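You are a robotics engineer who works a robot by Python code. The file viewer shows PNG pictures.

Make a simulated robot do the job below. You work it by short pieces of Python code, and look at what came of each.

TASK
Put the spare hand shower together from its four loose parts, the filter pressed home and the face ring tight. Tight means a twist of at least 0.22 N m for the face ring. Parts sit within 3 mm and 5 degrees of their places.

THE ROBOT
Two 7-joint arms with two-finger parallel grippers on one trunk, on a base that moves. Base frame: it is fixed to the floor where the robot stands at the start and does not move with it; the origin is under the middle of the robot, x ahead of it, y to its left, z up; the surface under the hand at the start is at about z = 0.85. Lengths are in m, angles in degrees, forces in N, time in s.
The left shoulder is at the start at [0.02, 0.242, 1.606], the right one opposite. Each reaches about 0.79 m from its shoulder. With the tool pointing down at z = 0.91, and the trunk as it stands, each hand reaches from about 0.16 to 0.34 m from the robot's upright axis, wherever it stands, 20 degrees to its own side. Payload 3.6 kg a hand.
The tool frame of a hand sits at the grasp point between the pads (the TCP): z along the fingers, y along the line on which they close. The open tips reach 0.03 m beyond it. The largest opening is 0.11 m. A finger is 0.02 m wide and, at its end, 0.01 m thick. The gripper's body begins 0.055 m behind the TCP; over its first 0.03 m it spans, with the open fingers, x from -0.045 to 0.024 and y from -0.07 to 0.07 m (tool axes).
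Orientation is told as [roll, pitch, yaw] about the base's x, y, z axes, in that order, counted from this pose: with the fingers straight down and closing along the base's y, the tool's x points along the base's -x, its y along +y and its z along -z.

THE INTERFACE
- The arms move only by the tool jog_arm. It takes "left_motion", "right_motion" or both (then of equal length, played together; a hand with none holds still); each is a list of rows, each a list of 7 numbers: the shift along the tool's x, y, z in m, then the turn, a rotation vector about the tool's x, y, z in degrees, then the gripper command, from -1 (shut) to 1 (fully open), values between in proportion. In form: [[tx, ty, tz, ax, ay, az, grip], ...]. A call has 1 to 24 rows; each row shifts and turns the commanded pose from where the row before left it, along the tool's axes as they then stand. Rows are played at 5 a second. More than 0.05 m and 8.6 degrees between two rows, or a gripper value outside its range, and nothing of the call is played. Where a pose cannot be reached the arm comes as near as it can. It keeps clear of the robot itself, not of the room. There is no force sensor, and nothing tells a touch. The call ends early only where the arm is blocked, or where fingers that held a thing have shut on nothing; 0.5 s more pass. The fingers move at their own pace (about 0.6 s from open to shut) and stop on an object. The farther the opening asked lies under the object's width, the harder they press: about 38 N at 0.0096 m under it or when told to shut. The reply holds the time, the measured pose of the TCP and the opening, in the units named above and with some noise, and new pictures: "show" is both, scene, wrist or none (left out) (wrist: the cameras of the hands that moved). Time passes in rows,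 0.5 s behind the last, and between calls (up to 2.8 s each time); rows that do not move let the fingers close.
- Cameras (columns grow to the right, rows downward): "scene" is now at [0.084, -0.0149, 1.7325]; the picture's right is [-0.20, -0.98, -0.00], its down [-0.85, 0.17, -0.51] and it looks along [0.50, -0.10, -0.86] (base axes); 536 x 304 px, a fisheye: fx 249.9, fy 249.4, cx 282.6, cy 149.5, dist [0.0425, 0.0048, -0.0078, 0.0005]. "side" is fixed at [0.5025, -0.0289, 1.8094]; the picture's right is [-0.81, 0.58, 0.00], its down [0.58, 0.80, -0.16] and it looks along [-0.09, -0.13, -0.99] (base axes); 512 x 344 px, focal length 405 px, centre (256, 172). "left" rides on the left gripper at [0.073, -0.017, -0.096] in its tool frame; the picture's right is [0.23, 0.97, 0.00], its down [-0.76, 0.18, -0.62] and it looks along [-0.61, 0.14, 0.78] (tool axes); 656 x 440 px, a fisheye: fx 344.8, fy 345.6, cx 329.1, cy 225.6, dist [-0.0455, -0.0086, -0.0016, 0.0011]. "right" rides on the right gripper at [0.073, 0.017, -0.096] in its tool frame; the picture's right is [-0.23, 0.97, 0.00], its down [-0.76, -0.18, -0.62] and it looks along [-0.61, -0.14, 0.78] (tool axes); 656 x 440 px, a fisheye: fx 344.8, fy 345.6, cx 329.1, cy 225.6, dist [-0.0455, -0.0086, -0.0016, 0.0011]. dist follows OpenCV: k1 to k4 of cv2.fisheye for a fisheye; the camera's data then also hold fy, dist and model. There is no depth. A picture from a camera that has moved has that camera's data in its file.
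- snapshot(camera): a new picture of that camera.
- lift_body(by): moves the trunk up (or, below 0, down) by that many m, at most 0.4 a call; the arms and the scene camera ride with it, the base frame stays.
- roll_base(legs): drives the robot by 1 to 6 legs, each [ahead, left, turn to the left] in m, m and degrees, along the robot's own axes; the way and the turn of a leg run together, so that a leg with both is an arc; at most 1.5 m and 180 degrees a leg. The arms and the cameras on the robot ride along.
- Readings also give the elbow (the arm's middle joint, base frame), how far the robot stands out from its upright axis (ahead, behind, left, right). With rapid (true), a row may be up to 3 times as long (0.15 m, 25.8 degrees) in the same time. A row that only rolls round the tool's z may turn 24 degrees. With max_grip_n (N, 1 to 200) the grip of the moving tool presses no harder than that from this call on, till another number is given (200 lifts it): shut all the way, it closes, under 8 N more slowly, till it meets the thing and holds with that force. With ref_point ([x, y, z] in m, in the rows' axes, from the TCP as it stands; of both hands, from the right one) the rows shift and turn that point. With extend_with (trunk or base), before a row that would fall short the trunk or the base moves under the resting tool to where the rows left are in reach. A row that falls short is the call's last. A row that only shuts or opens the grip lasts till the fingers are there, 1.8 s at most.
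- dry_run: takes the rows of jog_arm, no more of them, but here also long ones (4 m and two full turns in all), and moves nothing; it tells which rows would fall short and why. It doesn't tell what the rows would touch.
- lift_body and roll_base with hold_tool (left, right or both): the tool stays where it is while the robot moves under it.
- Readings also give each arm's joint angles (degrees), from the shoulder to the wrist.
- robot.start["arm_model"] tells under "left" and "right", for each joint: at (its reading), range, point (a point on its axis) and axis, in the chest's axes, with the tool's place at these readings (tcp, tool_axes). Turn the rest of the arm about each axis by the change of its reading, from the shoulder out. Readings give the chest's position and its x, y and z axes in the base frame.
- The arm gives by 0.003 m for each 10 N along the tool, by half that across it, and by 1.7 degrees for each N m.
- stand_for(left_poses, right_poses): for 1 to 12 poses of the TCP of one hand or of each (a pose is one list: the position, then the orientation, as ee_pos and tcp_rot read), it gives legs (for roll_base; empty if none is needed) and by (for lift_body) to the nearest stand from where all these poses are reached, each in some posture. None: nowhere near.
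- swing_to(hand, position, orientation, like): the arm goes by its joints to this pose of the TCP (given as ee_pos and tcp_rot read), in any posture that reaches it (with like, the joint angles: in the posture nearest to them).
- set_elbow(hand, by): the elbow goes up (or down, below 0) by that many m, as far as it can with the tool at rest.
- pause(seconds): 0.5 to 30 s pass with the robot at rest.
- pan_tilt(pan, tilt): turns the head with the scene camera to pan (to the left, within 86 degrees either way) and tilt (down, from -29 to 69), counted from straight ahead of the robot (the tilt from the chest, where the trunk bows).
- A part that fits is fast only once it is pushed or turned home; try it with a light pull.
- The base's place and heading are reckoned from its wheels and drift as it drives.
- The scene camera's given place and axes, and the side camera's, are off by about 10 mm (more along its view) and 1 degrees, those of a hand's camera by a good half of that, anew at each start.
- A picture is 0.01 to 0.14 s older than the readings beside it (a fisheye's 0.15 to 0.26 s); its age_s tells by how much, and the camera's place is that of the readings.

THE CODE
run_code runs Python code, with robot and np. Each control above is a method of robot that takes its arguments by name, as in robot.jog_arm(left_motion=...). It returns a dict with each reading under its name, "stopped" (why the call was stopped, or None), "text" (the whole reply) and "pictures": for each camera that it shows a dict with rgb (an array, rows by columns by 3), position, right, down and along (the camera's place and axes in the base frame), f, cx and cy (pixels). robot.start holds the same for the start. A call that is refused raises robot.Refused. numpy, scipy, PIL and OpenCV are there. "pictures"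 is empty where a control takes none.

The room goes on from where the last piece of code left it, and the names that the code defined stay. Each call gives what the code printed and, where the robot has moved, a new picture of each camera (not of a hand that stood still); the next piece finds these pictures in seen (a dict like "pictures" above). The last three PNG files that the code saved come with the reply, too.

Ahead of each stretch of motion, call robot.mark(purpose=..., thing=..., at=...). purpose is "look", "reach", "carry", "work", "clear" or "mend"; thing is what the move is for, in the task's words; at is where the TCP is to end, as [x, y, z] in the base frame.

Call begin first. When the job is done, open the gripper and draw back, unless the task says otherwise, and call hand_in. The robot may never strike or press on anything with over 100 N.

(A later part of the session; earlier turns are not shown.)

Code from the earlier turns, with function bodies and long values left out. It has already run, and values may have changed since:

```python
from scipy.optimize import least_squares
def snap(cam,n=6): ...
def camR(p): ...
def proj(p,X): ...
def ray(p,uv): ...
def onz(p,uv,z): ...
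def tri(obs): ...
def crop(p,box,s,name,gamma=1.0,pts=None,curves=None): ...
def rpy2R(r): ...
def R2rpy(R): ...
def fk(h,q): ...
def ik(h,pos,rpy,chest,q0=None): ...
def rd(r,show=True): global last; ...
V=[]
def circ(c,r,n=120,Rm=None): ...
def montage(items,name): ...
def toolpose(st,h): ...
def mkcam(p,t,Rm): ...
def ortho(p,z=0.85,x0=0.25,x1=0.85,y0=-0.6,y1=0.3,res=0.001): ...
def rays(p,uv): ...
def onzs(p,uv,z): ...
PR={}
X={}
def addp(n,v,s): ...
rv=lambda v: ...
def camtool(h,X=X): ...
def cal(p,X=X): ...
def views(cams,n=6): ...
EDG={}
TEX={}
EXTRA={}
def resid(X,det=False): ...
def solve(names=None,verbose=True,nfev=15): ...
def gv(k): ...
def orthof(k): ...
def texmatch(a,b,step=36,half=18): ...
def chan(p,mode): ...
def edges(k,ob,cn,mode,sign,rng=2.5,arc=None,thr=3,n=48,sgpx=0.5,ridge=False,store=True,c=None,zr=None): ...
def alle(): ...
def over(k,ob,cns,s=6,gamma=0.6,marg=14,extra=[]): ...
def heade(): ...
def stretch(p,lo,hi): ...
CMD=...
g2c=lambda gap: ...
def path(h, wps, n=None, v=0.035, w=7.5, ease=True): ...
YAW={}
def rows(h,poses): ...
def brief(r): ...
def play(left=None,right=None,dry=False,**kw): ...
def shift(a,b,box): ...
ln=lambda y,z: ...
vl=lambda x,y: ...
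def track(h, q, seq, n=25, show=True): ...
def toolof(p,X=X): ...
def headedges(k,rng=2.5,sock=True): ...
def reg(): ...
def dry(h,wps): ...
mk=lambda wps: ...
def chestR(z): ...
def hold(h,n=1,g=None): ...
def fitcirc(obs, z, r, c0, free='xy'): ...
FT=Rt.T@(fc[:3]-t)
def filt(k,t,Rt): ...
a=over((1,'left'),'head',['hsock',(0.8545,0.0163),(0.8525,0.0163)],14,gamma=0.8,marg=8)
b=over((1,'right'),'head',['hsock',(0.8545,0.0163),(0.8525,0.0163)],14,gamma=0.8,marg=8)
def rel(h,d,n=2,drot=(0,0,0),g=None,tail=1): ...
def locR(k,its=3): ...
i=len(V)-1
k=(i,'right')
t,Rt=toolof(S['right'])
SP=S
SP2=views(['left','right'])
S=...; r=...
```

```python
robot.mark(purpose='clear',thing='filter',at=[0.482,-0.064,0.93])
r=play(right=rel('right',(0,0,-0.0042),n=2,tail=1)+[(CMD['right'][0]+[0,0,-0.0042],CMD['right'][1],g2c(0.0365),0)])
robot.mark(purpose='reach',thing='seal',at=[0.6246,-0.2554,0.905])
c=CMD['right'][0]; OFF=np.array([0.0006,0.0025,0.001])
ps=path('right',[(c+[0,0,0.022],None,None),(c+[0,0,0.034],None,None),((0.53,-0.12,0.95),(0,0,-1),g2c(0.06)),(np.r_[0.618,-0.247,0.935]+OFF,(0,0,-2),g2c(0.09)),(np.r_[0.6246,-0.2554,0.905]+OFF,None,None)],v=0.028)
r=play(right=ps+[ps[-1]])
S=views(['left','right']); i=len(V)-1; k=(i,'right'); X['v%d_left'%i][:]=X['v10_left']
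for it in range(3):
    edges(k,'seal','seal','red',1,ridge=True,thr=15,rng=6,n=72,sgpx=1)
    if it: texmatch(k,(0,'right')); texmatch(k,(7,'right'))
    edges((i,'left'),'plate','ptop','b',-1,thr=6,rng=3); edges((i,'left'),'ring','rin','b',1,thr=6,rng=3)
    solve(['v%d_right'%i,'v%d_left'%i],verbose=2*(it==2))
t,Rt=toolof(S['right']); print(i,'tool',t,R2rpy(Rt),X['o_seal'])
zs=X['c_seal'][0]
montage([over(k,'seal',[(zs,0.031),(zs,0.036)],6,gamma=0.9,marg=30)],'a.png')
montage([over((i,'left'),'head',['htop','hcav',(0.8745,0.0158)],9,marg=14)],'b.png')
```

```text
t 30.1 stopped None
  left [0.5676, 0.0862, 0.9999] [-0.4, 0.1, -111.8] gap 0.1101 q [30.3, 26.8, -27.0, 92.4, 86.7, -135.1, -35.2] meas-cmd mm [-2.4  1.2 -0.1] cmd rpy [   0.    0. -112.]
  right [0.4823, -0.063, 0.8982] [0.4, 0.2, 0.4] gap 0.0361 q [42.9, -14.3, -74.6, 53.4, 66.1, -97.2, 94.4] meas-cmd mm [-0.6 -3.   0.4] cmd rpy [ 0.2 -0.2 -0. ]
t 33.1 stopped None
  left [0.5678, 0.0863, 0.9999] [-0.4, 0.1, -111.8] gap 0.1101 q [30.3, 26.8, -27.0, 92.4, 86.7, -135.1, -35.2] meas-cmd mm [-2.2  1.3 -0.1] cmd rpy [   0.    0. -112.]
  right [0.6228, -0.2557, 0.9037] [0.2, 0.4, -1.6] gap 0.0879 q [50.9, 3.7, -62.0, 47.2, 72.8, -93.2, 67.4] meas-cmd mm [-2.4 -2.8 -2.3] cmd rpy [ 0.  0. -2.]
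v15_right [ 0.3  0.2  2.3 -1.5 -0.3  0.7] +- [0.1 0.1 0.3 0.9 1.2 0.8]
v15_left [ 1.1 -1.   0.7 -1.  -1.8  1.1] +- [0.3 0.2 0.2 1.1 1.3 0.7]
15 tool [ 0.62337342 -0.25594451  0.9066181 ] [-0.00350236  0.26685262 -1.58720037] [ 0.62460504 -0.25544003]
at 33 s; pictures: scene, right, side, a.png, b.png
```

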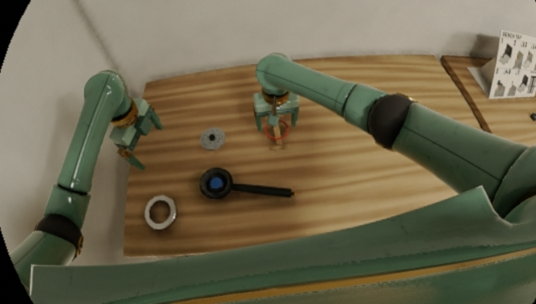

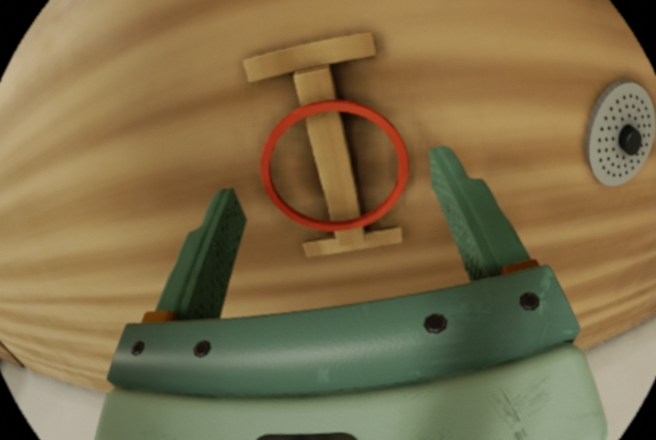

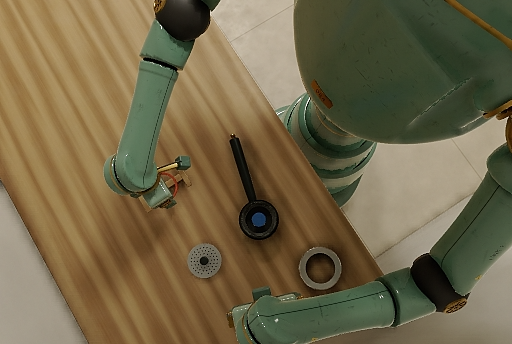

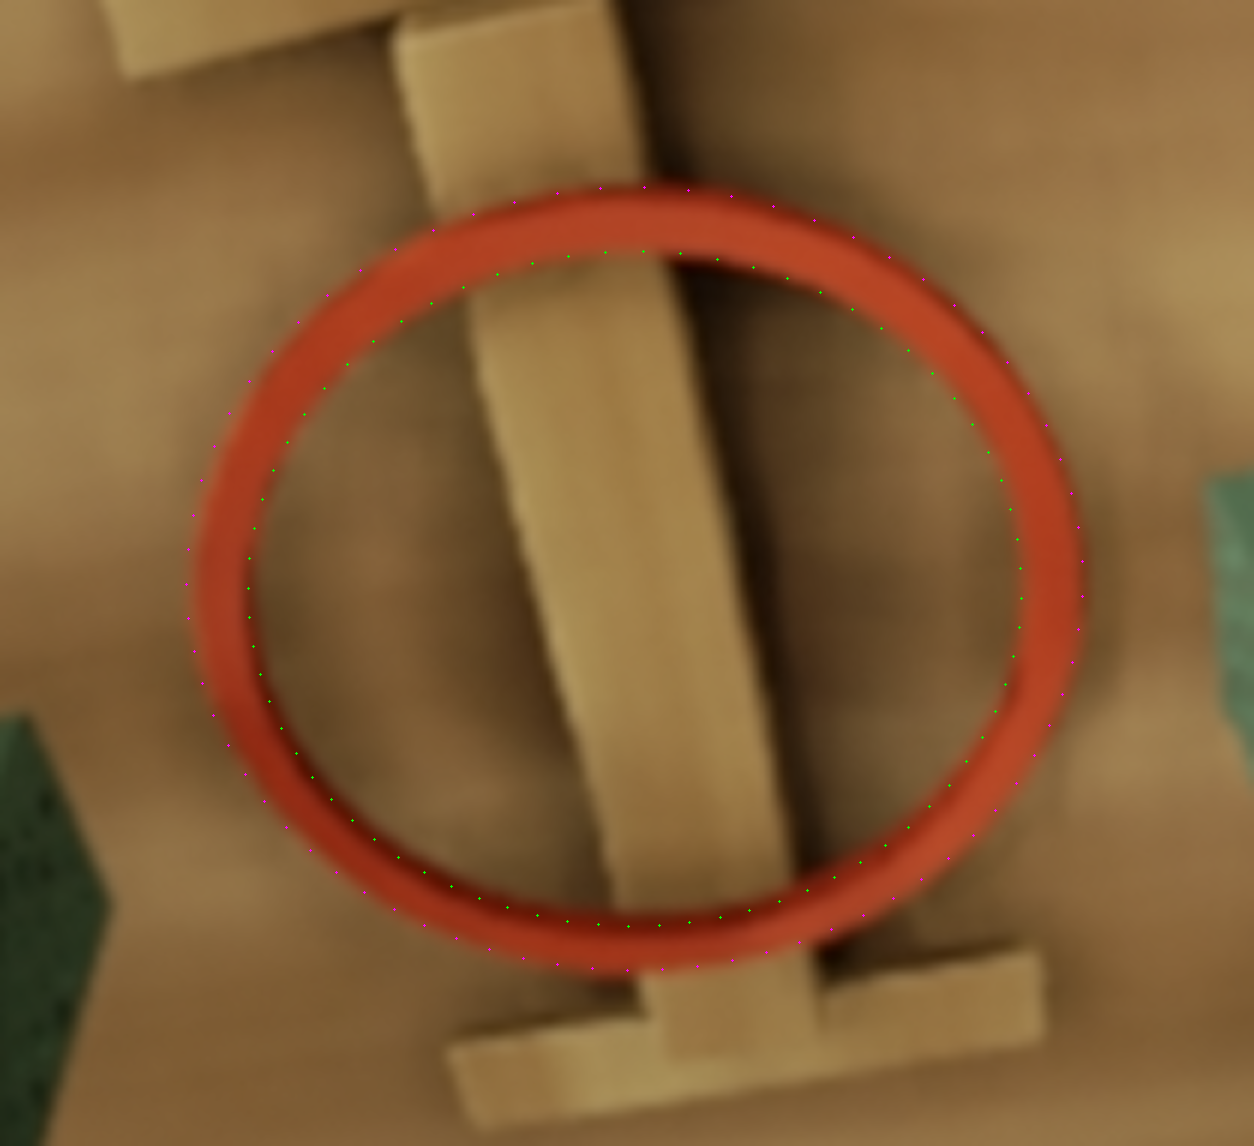

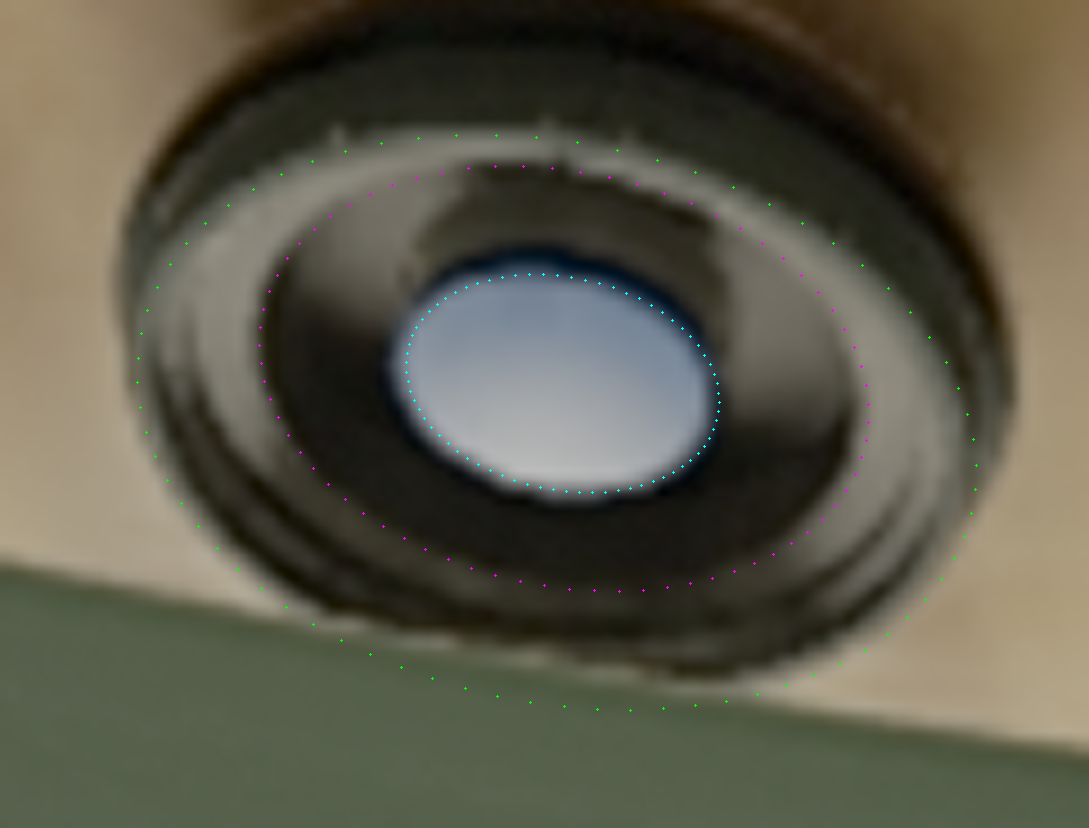

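```python
r=rd(robot.pause(seconds=0.5),False); brief(r)
S=views(['right']); i=len(V)-1; k=(i,'right'); print(shift(V[15]['right'],S['right'],(250,90,420,240)))
X['v%d_right'%i][:]=X['v15_right']
# drop stale views from the fit
def drop(kk):
    for e in [e for e in EDG if e[0]==kk]: EDG.pop(e)
    for e in [e for e in TEX if kk in e]: TEX.pop(e)
drop((15,'right')); drop((12,'right'))
for e in [e for e in EDG if e[1]=='seal']: EDG.pop(e)
addp('sealg',[0.8641,0.003,0.0312,0.0358],0.01)
_chan=chan
def chan(p,mode):
    if mode=='red2':
        a=p['rgbf']; return 100*(a[...,0]-a[...,1])/(a[...,0]+a[...,1]+30)
    return _chan(p,mode)
SE={}
def sealc(X):
    zt,th,ri,ro=X['sealg']; return [(zt,ro),(zt-th,ro),(zt,ri),(zt-th,ri)]
def sealedges(k,c,dz=0,rng=2.5):
    return [edges(k,'seal','seal','red',s,arc=a,thr=3,n=72,rng=rng,store=False,c=c,zr=(zr[0]+dz,zr[1])) for zr,s,a in zip(sealc(X),(-1,-1,1,1),((0,90),(130,180),(130,180),(0,90)))]
def sealres(X,g):
    return np.concatenate([(np.linalg.norm(onzs(g(k),uv,z)[:,:2]-X['o_seal'],axis=1)-r)/sg for k in SE for (uv,sg),(z,r) in zip(SE[k],sealc(X)) if len(uv)])
EXTRA['seal']=sealres
def used():
    ks={e[0] for e in EDG}|{a for e in TEX for a in e}|set(SE); return [n for n in PR if n[0]!='v' or (int(n[1:].split('_')[0]),n.split('_')[1]) in ks]
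PR['v7_right']=(np.zeros(6),np.r_[0.001,0.001,0.002,[0.002]*3])
for it in range(2):
    for kk in [(3,'right'),(4,'right'),(5,'right'),(6,'right'),(7,'right'),k]: SE[kk]=sealedges(kk,X['o_seal'])
    edges(k,'plate','ptop','b',-1,thr=6,rng=4); texmatch(k,(0,'right')); texmatch(k,(6,'right'))
    solve(used() if it else ['sealg','o_seal','v%d_right'%i],verbose=it,nfev=8)
print(X['v%d_right'%i]*1000)
t,Rt=toolof(S['right']); print(i,'tool',t,R2rpy(Rt),X['o_seal'])
montage([over(k,'seal',sealc(X),6,gamma=0.9,marg=8),over((7,'right'),'seal',sealc(X),9,gamma=0.9,marg=8)],'a.png')
```

```text
t 33.6 stopped None
  left [0.5677, 0.0862, 0.9999] [-0.4, 0.1, -111.8] gap 0.1101 q [30.3, 26.8, -27.0, 92.4, 86.7, -135.0, -35.2] meas-cmd mm [-2.3  1.2 -0.1] cmd rpy [   0.    0. -112.]
  right [0.6227, -0.2557, 0.9039] [0.1, 0.3, -1.5] gap 0.0879 q [50.8, 3.8, -62.1, 47.5, 72.7, -93.2, 67.6] meas-cmd mm [-2.5 -2.8 -2.1] cmd rpy [ 0.  0. -2.]
(array([1.39, 1.91]), 0.986)
he_left [-14.7  -0.   14.9   5.1  11.2  -3. ] +- [0.2 0.1 0.2 1.  1.4 0.7]
in_left [ -0.2 414.9  34.1] +- [  0.8 393.2 262.8]
he_right [ 6.  -0.3 -3.   5.2 -3.   6.2] +- [0.2 0.1 0.2 1.  1.3 0.7]
in_right [  0.1 172.3 -61.3] +- [  0.5 364.1 186.5]
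side [ 1.9 -1.4 -4.3  1.6  8.6 12.7] +- [2.2 1.4 0.8 1.8 2.  0.8]
odo [ 2.  -1.1 -0.1] +- [0.4 0.6 0.8]
tz [848.] +- [0.3]
padw [9.4] +- [0.1]
scr [ 22.6  24.9  45.3 -62.8] +- [0.3 0.1 0.3 0.2]
p_knob [637.9 -59.1 860.5] +- [1.3 1.  1.5]
p_corner [320.7 237.1 843.7] +- [1.2 2.7 3. ]
o_filter [ 538.5 -406. ] +- [0.4 0.3]
o_seal [ 624.3 -254.9] +- [0.3 0.3]
o_plate [638. -59.] +- [0.3 0.2]
o_ring [430.  106.1] +- [0.3 0.3]
o_head [482.4 -63.8] +- [0.2 0.2]
c_ftop [868.9  15.8] +- [0.4 0.1]
c_seal [861.   33.5] +- [100. 100.]
c_ptop [854.2  39.1] +- [0.3 0. ]
c_rin [863.5  33.6] +- [0.3 0. ]
c_htop [882.9  41.6] +- [0.4 0.3]
c_hcav [875.3  30.7] +- [0.3 0. ]
c_hsock [862.3  16.3] +- [0.3 0. ]
odo2 [ 2.4 -2.3 -1.5] +- [0.5 0.6 0.9]
sealg [864.2   3.3  31.4  35.5] +- [0.4 0.1 0.1 0.1]
[-0.00597532 -0.18027318  0.2049368  -0.2413808  -0.21994338 -0.36303079]
16 tool [ 0.62292096 -0.25632227  0.90467134] [ 0.04464949  0.17476584 -1.62990703] [ 0.62432812 -0.25487844]
at 34 s; pictures: scene, side, a.png
```

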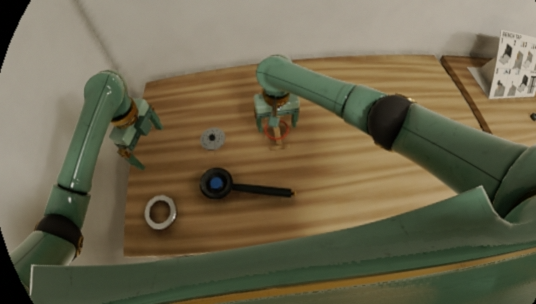

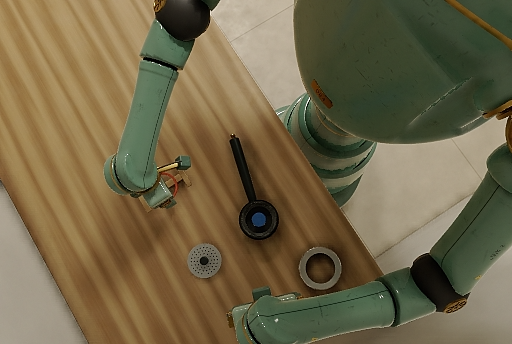

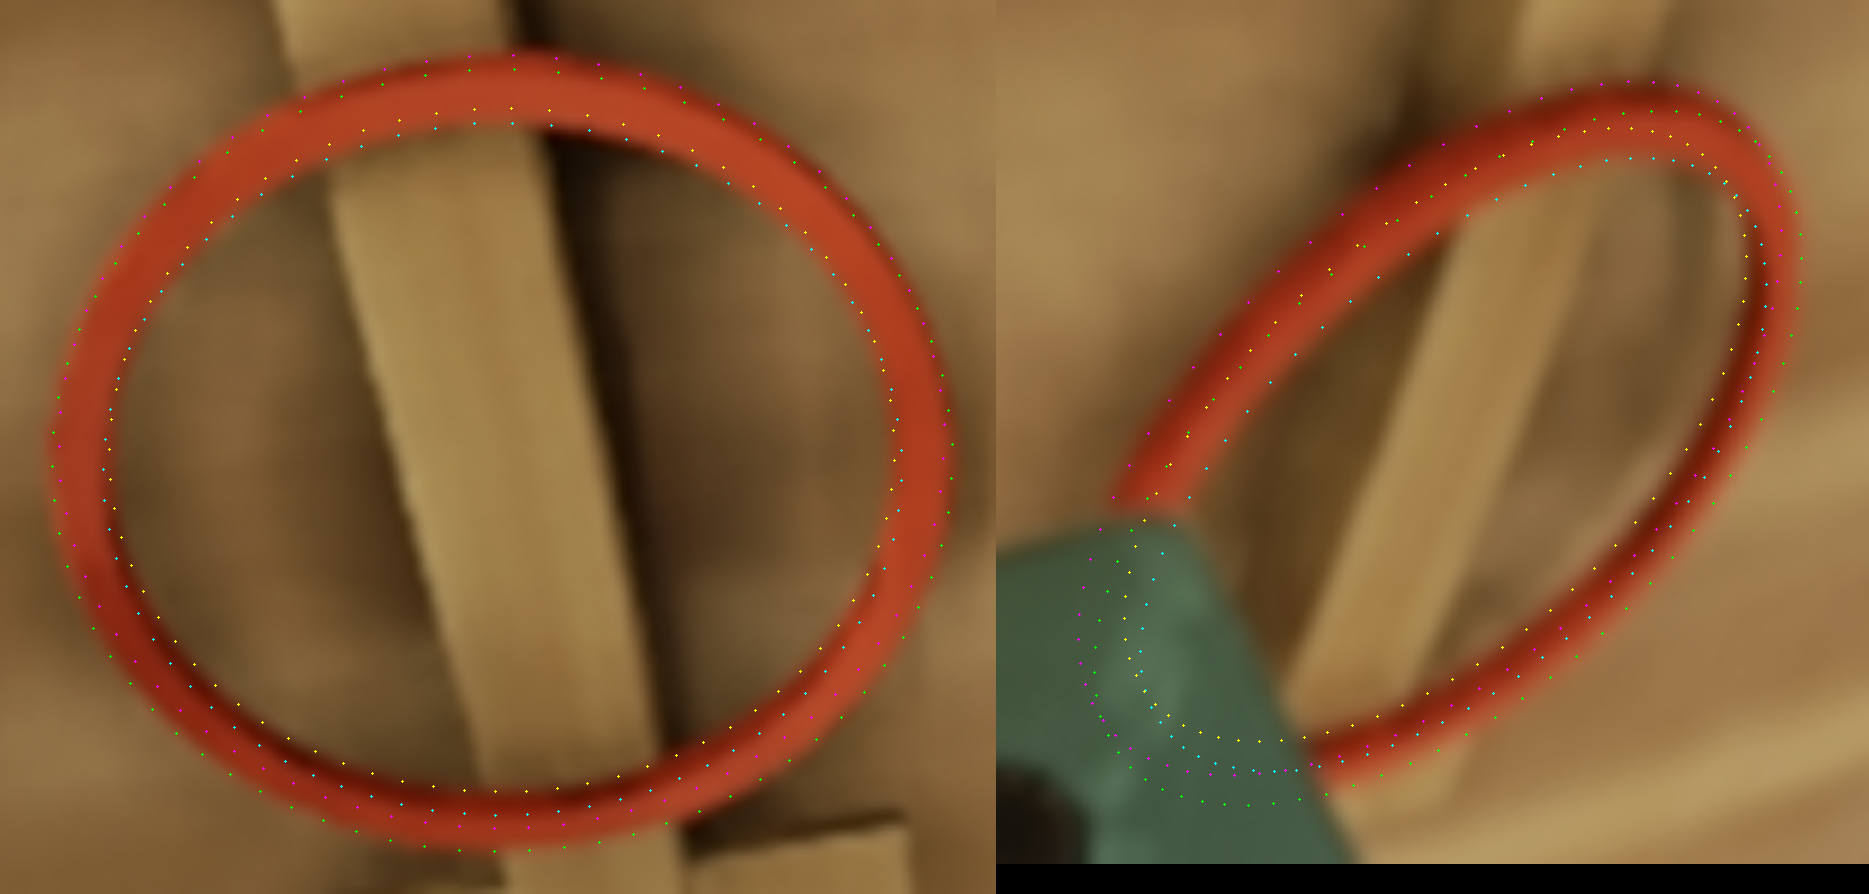

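```python
robot.mark(purpose='reach',thing='seal',at=[0.6243,-0.2549,0.890])
ps=rel('right',(0.0014,0.0012,-0.0146),n=3,drot=(0,-0.15,0),g=g2c(0.082),tail=1)
ps+=[ps[-1][:2]+(-1,ps[-1][3])]
r=play(right=ps,max_grip_n=6)
S=views(['right']); i=len(V)-1; k=(i,'right')
def fitseal(k,c,dz=0):
    for it in range(3):
        E=sealedges(k,c,dz,rng=4 if it==0 else 2.5); p=gv(k)
        f=lambda v: np.concatenate([(np.linalg.norm(onzs(p,uv,z+v[2])[:,:2]-v[:2],axis=1)-r)/sg for (uv,sg),(z,r) in zip(E,sealc(X)) if len(uv)])
        s=least_squares(f,np.r_[c,dz],loss='soft_l1',x_scale=0.001); c=s.x[:2]; dz=s.x[2]
    return np.r_[c,X['sealg'][0]-X['sealg'][1]/2+dz],dz,np.sqrt(np.mean(s.fun**2)),len(s.fun)
t,Rt=toolof(S['right']); sc_,dz,e,n=fitseal(k,X['o_seal']); print('tool',t,'seal mid',sc_,e,n,'in tool',Rt.T@(sc_-t))
crop(gv(k),(210,100,480,270),5,'a.png',0.8,curves=[proj(gv(k),circ(np.r_[sc_[:2],z+dz],r_,72)) for z,r_ in sealc(X)])
```

```text
t 35.7 stopped None
  left [0.5677, 0.0862, 0.9999] [-0.4, 0.1, -111.8] gap 0.1101 q [30.3, 26.8, -27.0, 92.4, 86.6, -135.0, -35.2] meas-cmd mm [-2.3  1.2 -0.1] cmd rpy [   0.    0. -112.]
  right [0.6236, -0.2538, 0.8901] [-0.1, 0.0, -1.8] gap 0.0713 q [51.0, 1.3, -62.5, 41.5, 70.6, -88.8, 64.2] meas-cmd mm [-3.  -2.1 -1.3] cmd rpy [ 0.  -0.2 -2. ]
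tool [ 0.62539686 -0.25282666  0.88997419] seal mid [ 0.6255163  -0.25300577  0.86260212] 0.7293736428217095 112 in tool [-0.00010235 -0.00012792  0.02737243]
at 36 s; pictures: scene, right, side, a.png
```

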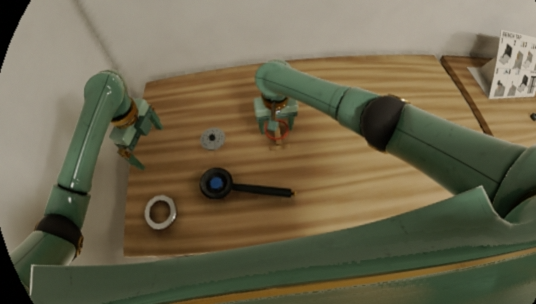

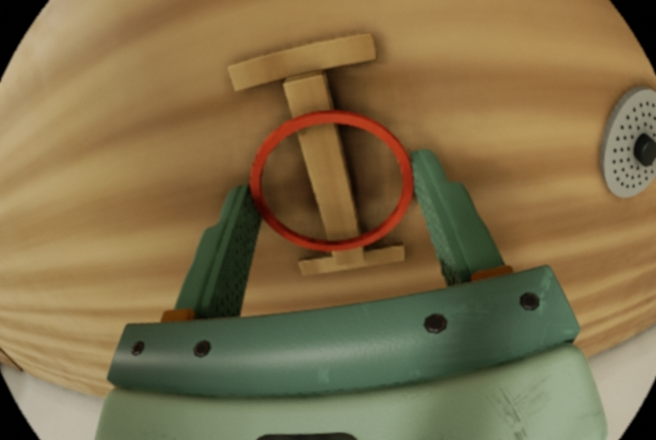

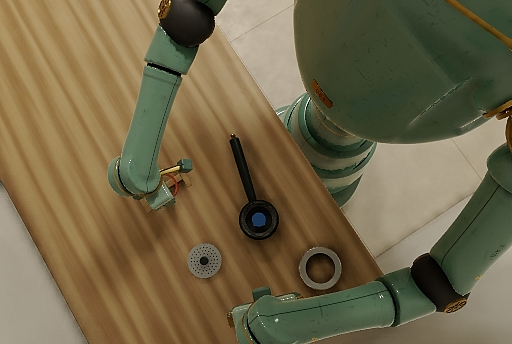

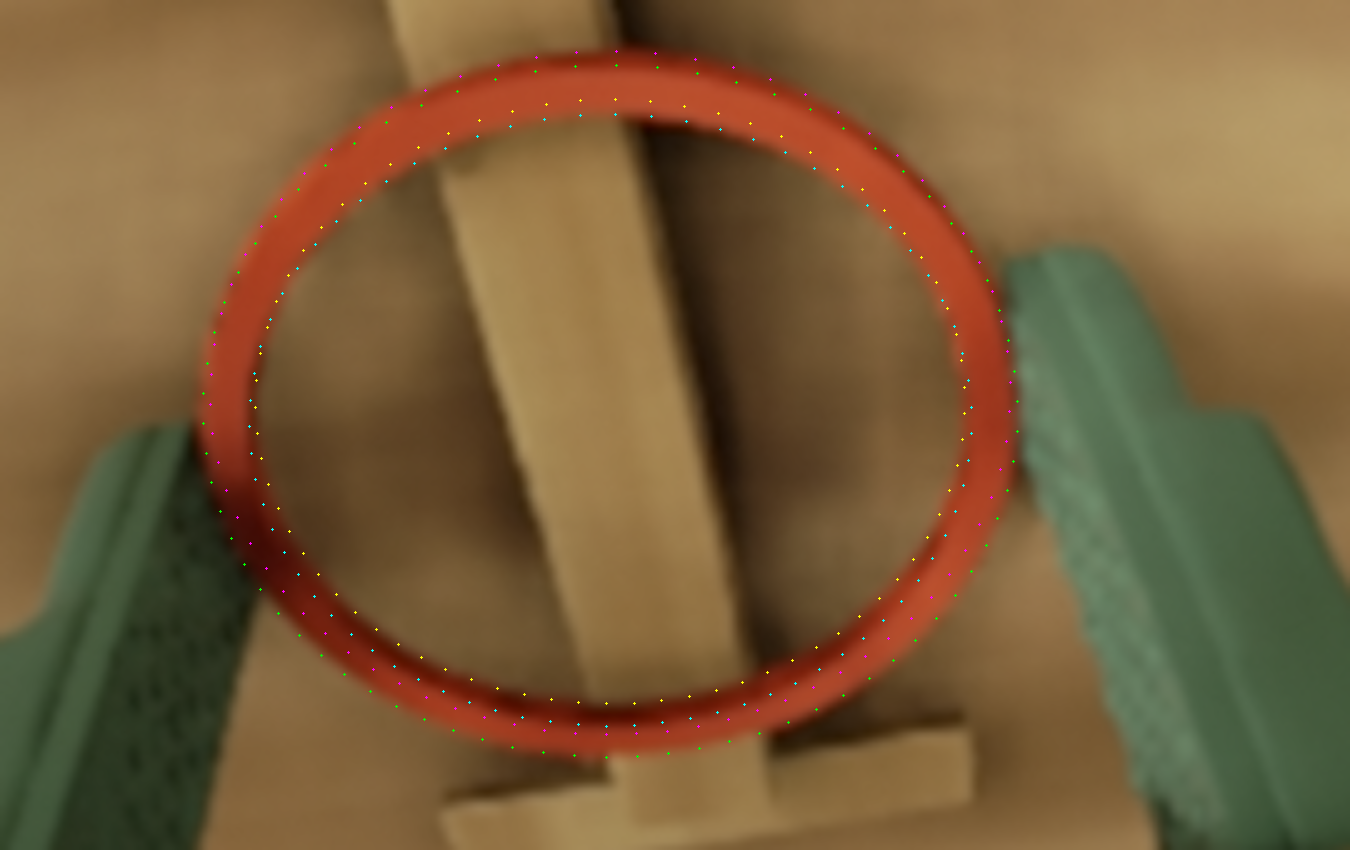

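```python
robot.mark(purpose='carry',thing='seal',at=[0.482,-0.0635,0.914])
c=CMD['right'][0]
ps=path('right',[(c+[0,0,0.02],None,None),((0.58,-0.195,0.94),(0,-0.15,-1),None),((0.492,-0.072,0.935),(0,-0.15,0),None),((0.4827,-0.0592,0.921),None,None)],v=0.026)
r=play(right=ps+[ps[-1]]*2)
S=views(['left','right']); i=len(V)-1; k=(i,'right'); X['v%d_left'%i][:]=X['v15_left']
t,Rt=toolof(S['right']); sc_,dz,e,n=fitseal(k,t[:2],t[2]-0.89); print(i,'tool',t,'seal mid',sc_,e,n,'in tool',Rt.T@(sc_-t))
ex=lambda kk:[proj(gv(kk),circ(np.r_[sc_[:2],z+dz],r_,72)) for z,r_ in sealc(X)[:2]]
montage([over(k,'head',['htop','hcav',(0.8745,0.0158)],4,marg=20,extra=ex(k)),over((i,'left'),'head',['htop','hcav',(0.8745,0.0158)],7,marg=14,extra=ex((i,'left')))],'a.png')
```

```text
t 39.0 stopped None
  left [0.5677, 0.0862, 0.9999] [-0.4, 0.1, -111.8] gap 0.1101 q [30.3, 26.8, -27.0, 92.4, 86.8, -135.2, -35.1] meas-cmd mm [-2.3  1.2 -0.1] cmd rpy [   0.    0. -112.]
  right [0.4818, -0.0622, 0.9199] [-0.1, -0.1, -0.1] gap 0.0713 q [43.4, -13.3, -72.9, 58.8, 68.3, -104.1, 99.3] meas-cmd mm [-0.9 -3.  -1.1] cmd rpy [ 0.  -0.2  0. ]
18 tool [ 0.48200072 -0.06193843  0.92033367] seal mid [ 0.48222245 -0.06207386  0.89248003] 1.3999979380101613 109 in tool [-0.00015349 -0.00006688  0.02785435]
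at 39 s; pictures: scene, right, side, a.png
```

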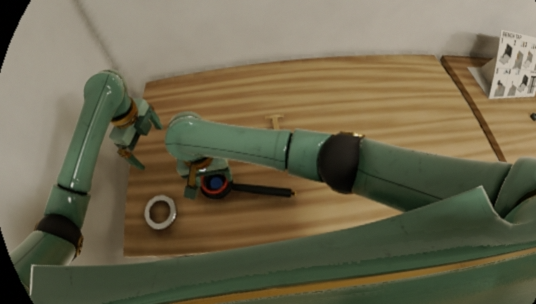

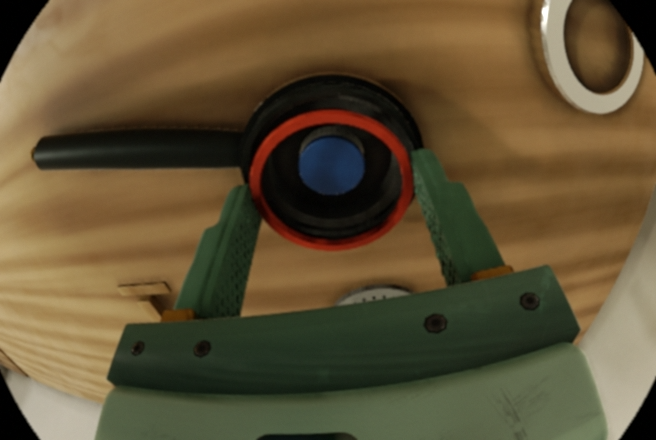

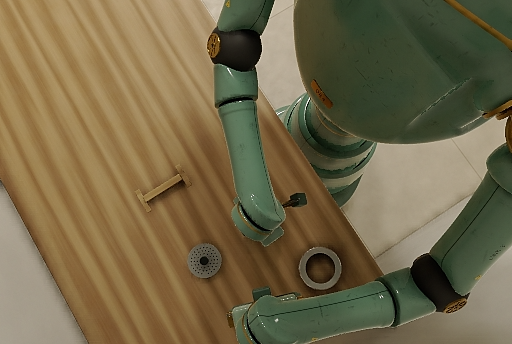

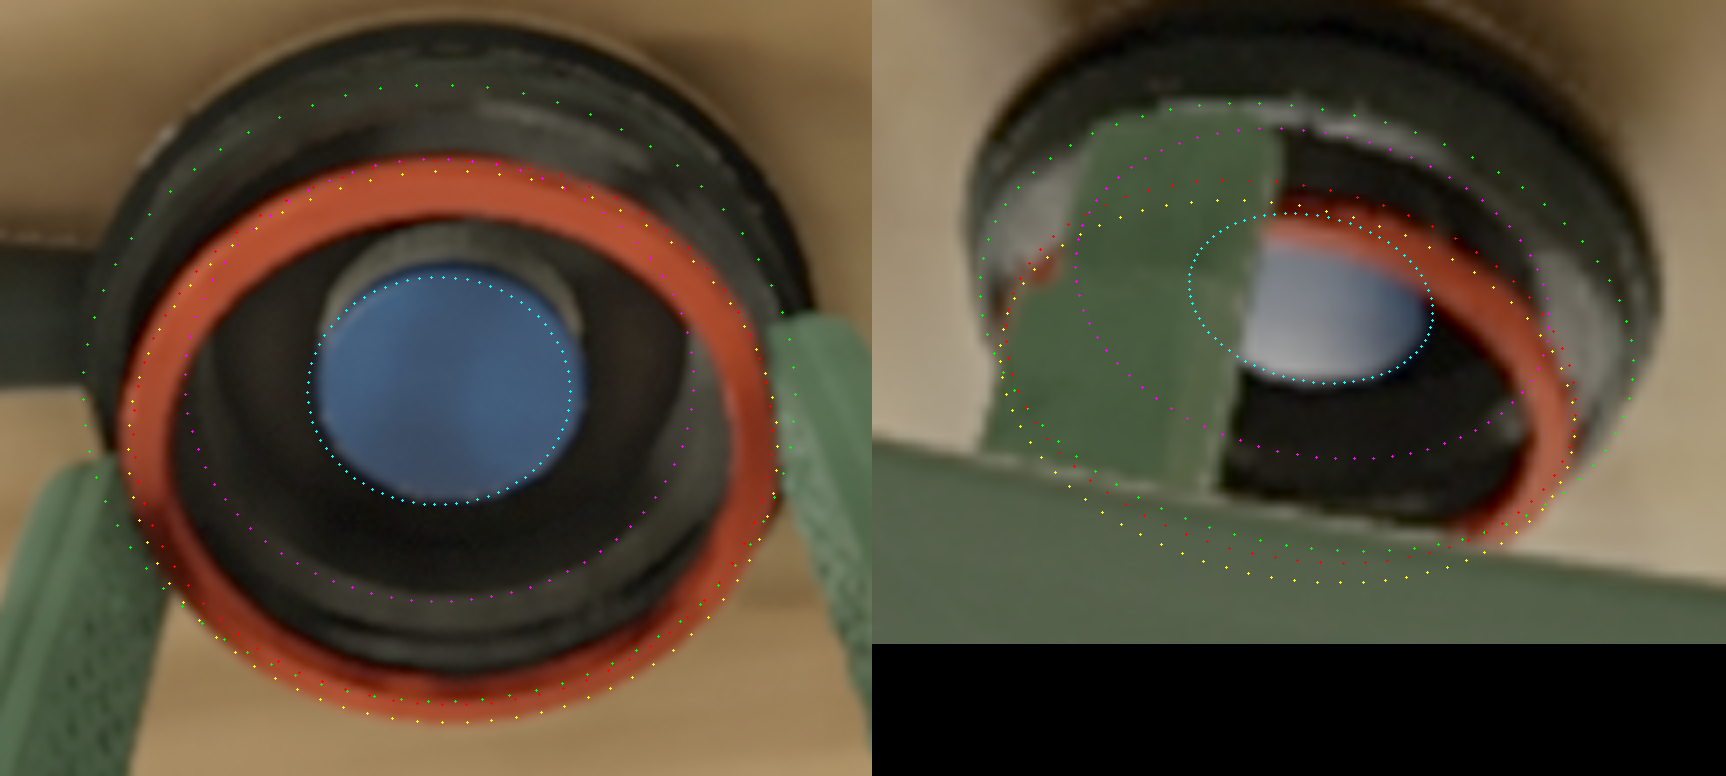

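```python
for it in range(2):
    edges(k,'ring','rin','b',1,thr=6,rng=3); print(texmatch(k,(10,'right')),texmatch(k,(11,'right')))
    solve(['v%d_right'%i],verbose=2*it)
def headfromfilter(k,c):
    for it in range(3):
        uv,sg=edges(k,'filter','ftop','blue',-1,arc=(0,100),n=48,rng=5 if it==0 else 2.5,store=False,c=c,zr=(0.8745,0.0158))
        fc,e=fitcirc([(gv(k),uv,sg)],0.8745,0.0158,c); c=fc[:2]
    print('filter',fc,e,len(uv),'free z',fitcirc([(gv(k),uv,sg)],0.8745,0.0158,c,'z'))
    return c
H=headfromfilter(k,X['o_head']); t,Rt=toolof(S['right']); print('tool',t,R2rpy(Rt),'seal',t+Rt@[-0.0001,-0.0001,0.0274],'head',H)
print('seal in hand',shift(V[17]['right'],S['right'],(300,105,370,130)))
a=(V[17]['right'],(240,100,430,260),4); b=(S['right'],(240,100,430,260),4); montage([a,b],'a.png')
a=over((11,'right'),'head',['htop',(0.8829,0.0398),(0.8793,0.0398),(0.8793,0.0368),(0.8753,0.0368),'hcav'],6,gamma=0.8,marg=6)
montage([(stretch(a[0],0,60),)+a[1:]],'b.png')
```

```text
(27, array([1.48, 2.31, 0.23, 0.66])) (27, array([1.69, 2.26, 0.24, 0.79]))
(29, array([0.07, 0.24, 0.23, 0.68])) (27, array([0.07, 0.36, 0.24, 0.76]))
v18_right [-0.1 -0.9  0.4 -1.3  1.2  2.1] +- [0.1 0.1 0.1 0.2 0.3 0.2]
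filter [ 0.48199466 -0.06331561  0.8745      0.0158    ] 0.3988790187384086 27 free z (array([ 0.48163806, -0.06323198,  0.87502209,  0.0158    ]), np.float64(0.3791538758237784))
tool [ 0.48187928 -0.06282582  0.92072618] [-0.21181589 -0.07077474 -0.21575359] seal [ 0.48201237 -0.06302762  0.89332688] head [ 0.48199466 -0.06331561]
Traceback (most recent call last):
  File "code38", line 12, in <module>
    print('seal in hand',shift(V[17]['right'],S['right'],(300,105,370,130)))
                         ~~~~~^^^^^^^^^^^^^^^^^^^^^^^^^^^^^^^^^^^^^^^^^^^^^
  File "code21", line 4, in shift
    W=np.float32([[1,0,x0],[0,1,y0]]); cc,W=cv2.findTransformECC(A[y0:y1,x0:x1].copy(),B,W,cv2.MOTION_TRANSLATION,(3,100,1e-6),None,3)
                                            ~~~~~~~~~~~~~~~~~~~~^^^^^^^^^^^^^^^^^^^^^^^^^^^^^^^^^^^^^^^^^^^^^^^^^^^^^^^^^^^^^^^^^^^^^^
cv2.error: OpenCV(4.12.0) /io/opencv/modules/video/src/ecc.cpp:589: error: (-7:Iterations do not converge) The algorithm stopped before its convergence. The correlation is going to be minimized. Images may be uncorrelated or non-overlapped in function 'findTransformECC'
at 39 s; pictures: none, as the robot has not moved
```

```python
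r=play(right=rel('right',(0,-0.0003,-0.0068),n=2,tail=2))
S=views(['right']); i=len(V)-1; k=(i,'right'); X['v%d_right'%i][:]=X['v18_right']
for it in range(2):
    edges(k,'ring','rin','b',1,thr=6,rng=3); texmatch(k,(10,'right')),texmatch(k,(11,'right'))
    solve(['v%d_right'%i],verbose=2*it)
H=headfromfilter(k,H); t,Rt=toolof(S['right']); print('tool',t,R2rpy(Rt),'seal',t+Rt@[-0.0001,-0.0001,0.0274],'head',H)
a=(V[17]['right'],(240,100,430,260),4); b=(S['right'],(240,100,430,260),4); montage([a,b],'a.png')
a=over((11,'right'),'head',['htop',(0.8829,0.0398),(0.8793,0.0398),(0.8793,0.0368),(0.8753,0.0368),'hcav'],6,gamma=0.8,marg=6)
montage([(stretch(a[0],0,60),)+a[1:]],'b.png')
```

```text
t 39.9 stopped None
  left [0.5676, 0.0861, 0.9999] [-0.4, 0.1, -111.8] gap 0.1101 q [30.3, 26.8, -27.0, 92.4, 86.8, -135.2, -35.1] meas-cmd mm [-2.4  1.1 -0.1] cmd rpy [   0.    0. -112.]
  right [0.4813, -0.0627, 0.9152] [0.0, -0.1, -0.1] gap 0.0713 q [43.2, -13.7, -73.1, 57.6, 67.6, -102.7, 98.2] meas-cmd mm [-1.4 -3.2  1. ] cmd rpy [ 0.  -0.2  0. ]
v19_right [-0.4 -0.4  0.1 -0.6 -0.1  0.2] +- [0.1 0.1 0.1 0.2 0.3 0.2]
filter [ 0.48186255 -0.06300588  0.8745      0.0158    ] 0.6217867417153826 26 free z (array([ 0.48163401, -0.06296091,  0.8748192 ,  0.0158    ]), np.float64(0.6146722155740107))
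tool [ 0.4814951  -0.06314601  0.91505692] [-0.09660846 -0.02246958 -0.16450204] seal [ 0.48160542 -0.06329253  0.88765717] head [ 0.48186255 -0.06300588]
at 40 s; pictures: scene, right, side, a.png, b.png
```

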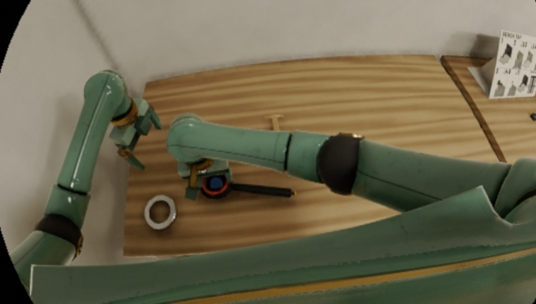

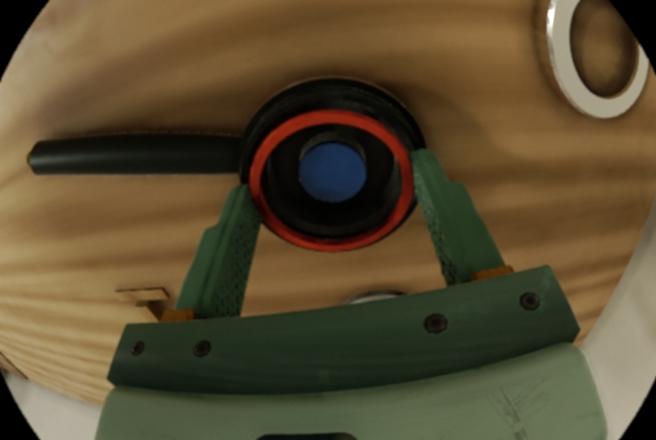

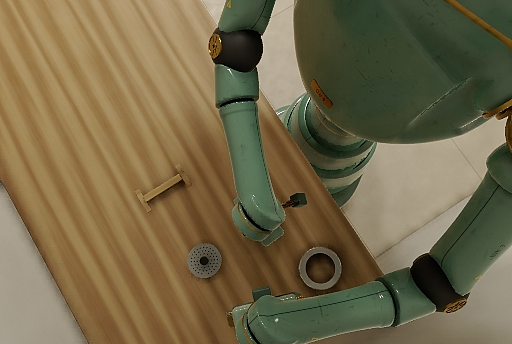

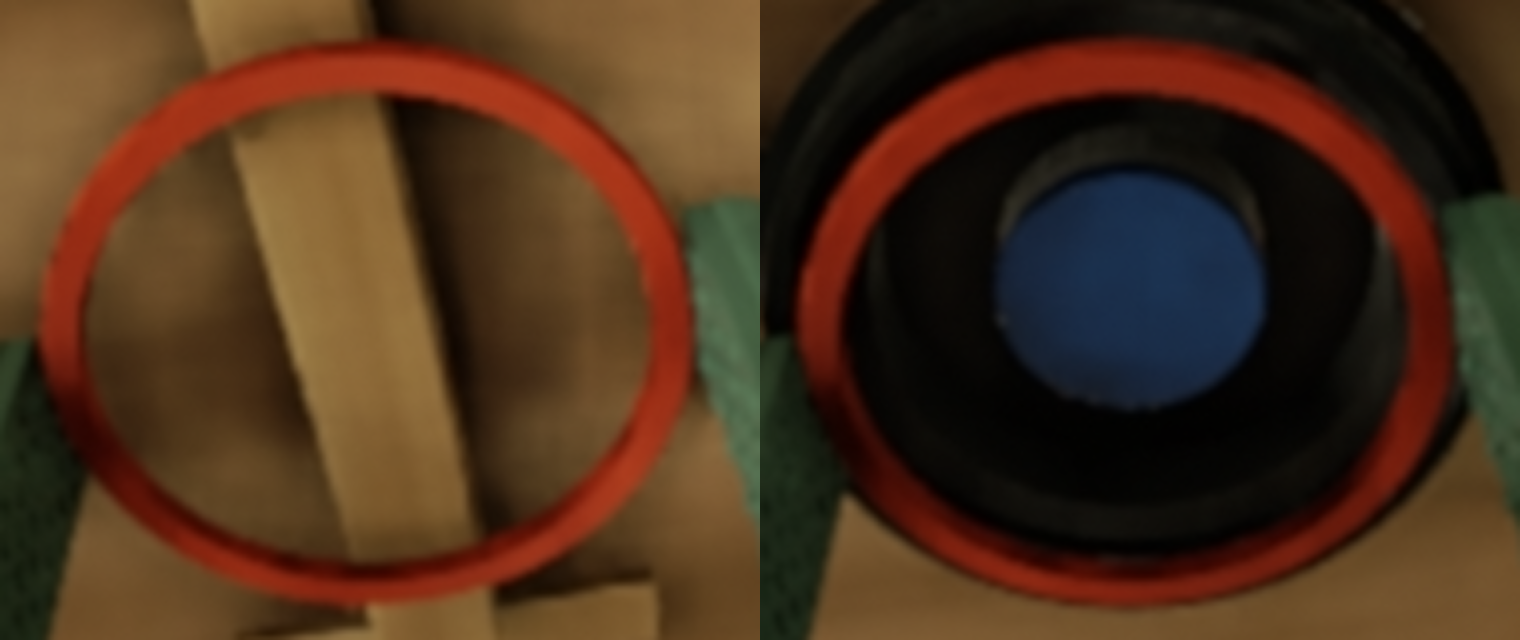

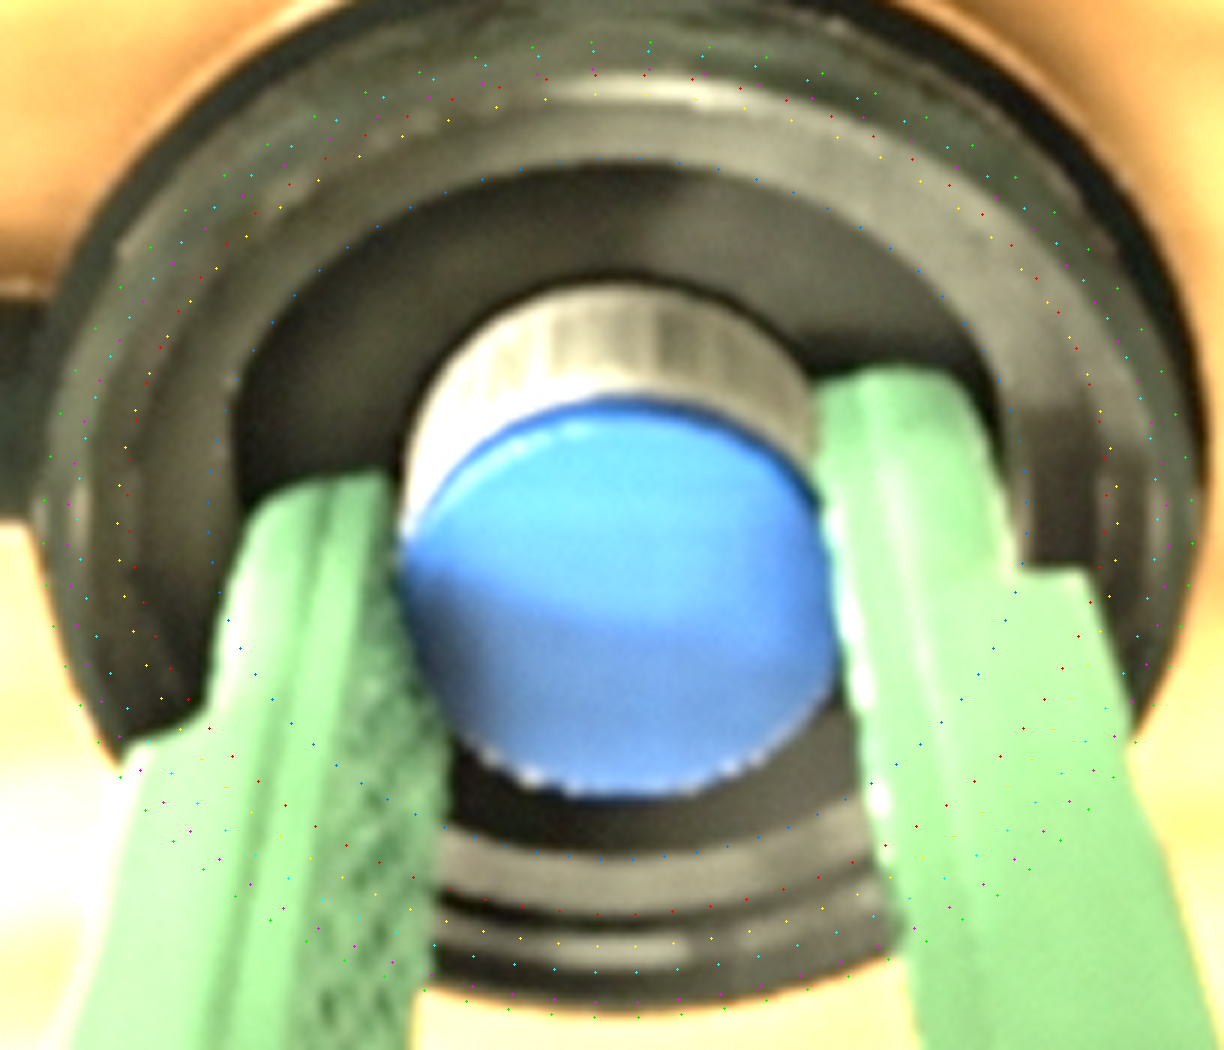

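```python
robot.mark(purpose='clear',thing='seal',at=[0.4815,-0.063,0.925])
ps=hold('right',1,g2c(0.078)); c=CMD['right'][0]
ps+=[(c+[0,0,d],)+ps[0][1:] for d in (0.004,0.010,0.010,0.010)]
r=play(right=ps)
S=views(['left','right']); i=len(V)-1; k=(i,'right'); X['v%d_right'%i][:]=X['v18_right']; X['v%d_left'%i][:]=X['v15_left']
for it in range(2):
    edges(k,'ring','rin','b',1,thr=6,rng=3); texmatch(k,(10,'right')),texmatch(k,(11,'right'))
    solve(['v%d_right'%i],verbose=2*it)
H=headfromfilter(k,H); sc_,dz,e,n=fitseal(k,H,0.0149); print('seal',sc_,e,n,'head',H)
montage([(S['right'],(230,50,440,250),4,0.6),(S['left'],(205,215,335,320),7,0.6)],'a.png')
```

```text
t 41.3 stopped None
  left [0.5677, 0.0862, 0.9999] [-0.4, 0.1, -111.8] gap 0.1101 q [30.3, 26.8, -27.0, 92.4, 86.8, -135.2, -35.1] meas-cmd mm [-2.3  1.2 -0.1] cmd rpy [   0.    0. -112.]
  right [0.4818, -0.0618, 0.9223] [-0.1, -0.1, -0.1] gap 0.0784 q [43.3, -13.4, -72.6, 59.3, 68.5, -104.8, 99.7] meas-cmd mm [-0.9 -2.3 -1.9] cmd rpy [ 0.  -0.2  0. ]
v20_right [-0.6 -0.8 -0.5 -1.4 -2.4 -1.7] +- [0.1 0.1 0.1 0.2 0.3 0.2]
filter [ 0.48193403 -0.06339853  0.8745      0.0158    ] 0.4889149682216285 27 free z (array([ 0.48119908, -0.06324245,  0.87558209,  0.0158    ]), np.float64(0.42246764077027993))
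seal [ 0.48200874 -0.06337658  0.87743245] 1.5869400944857095 111 head [ 0.48193403 -0.06339853]
at 41 s; pictures: scene, right, side, a.png
```

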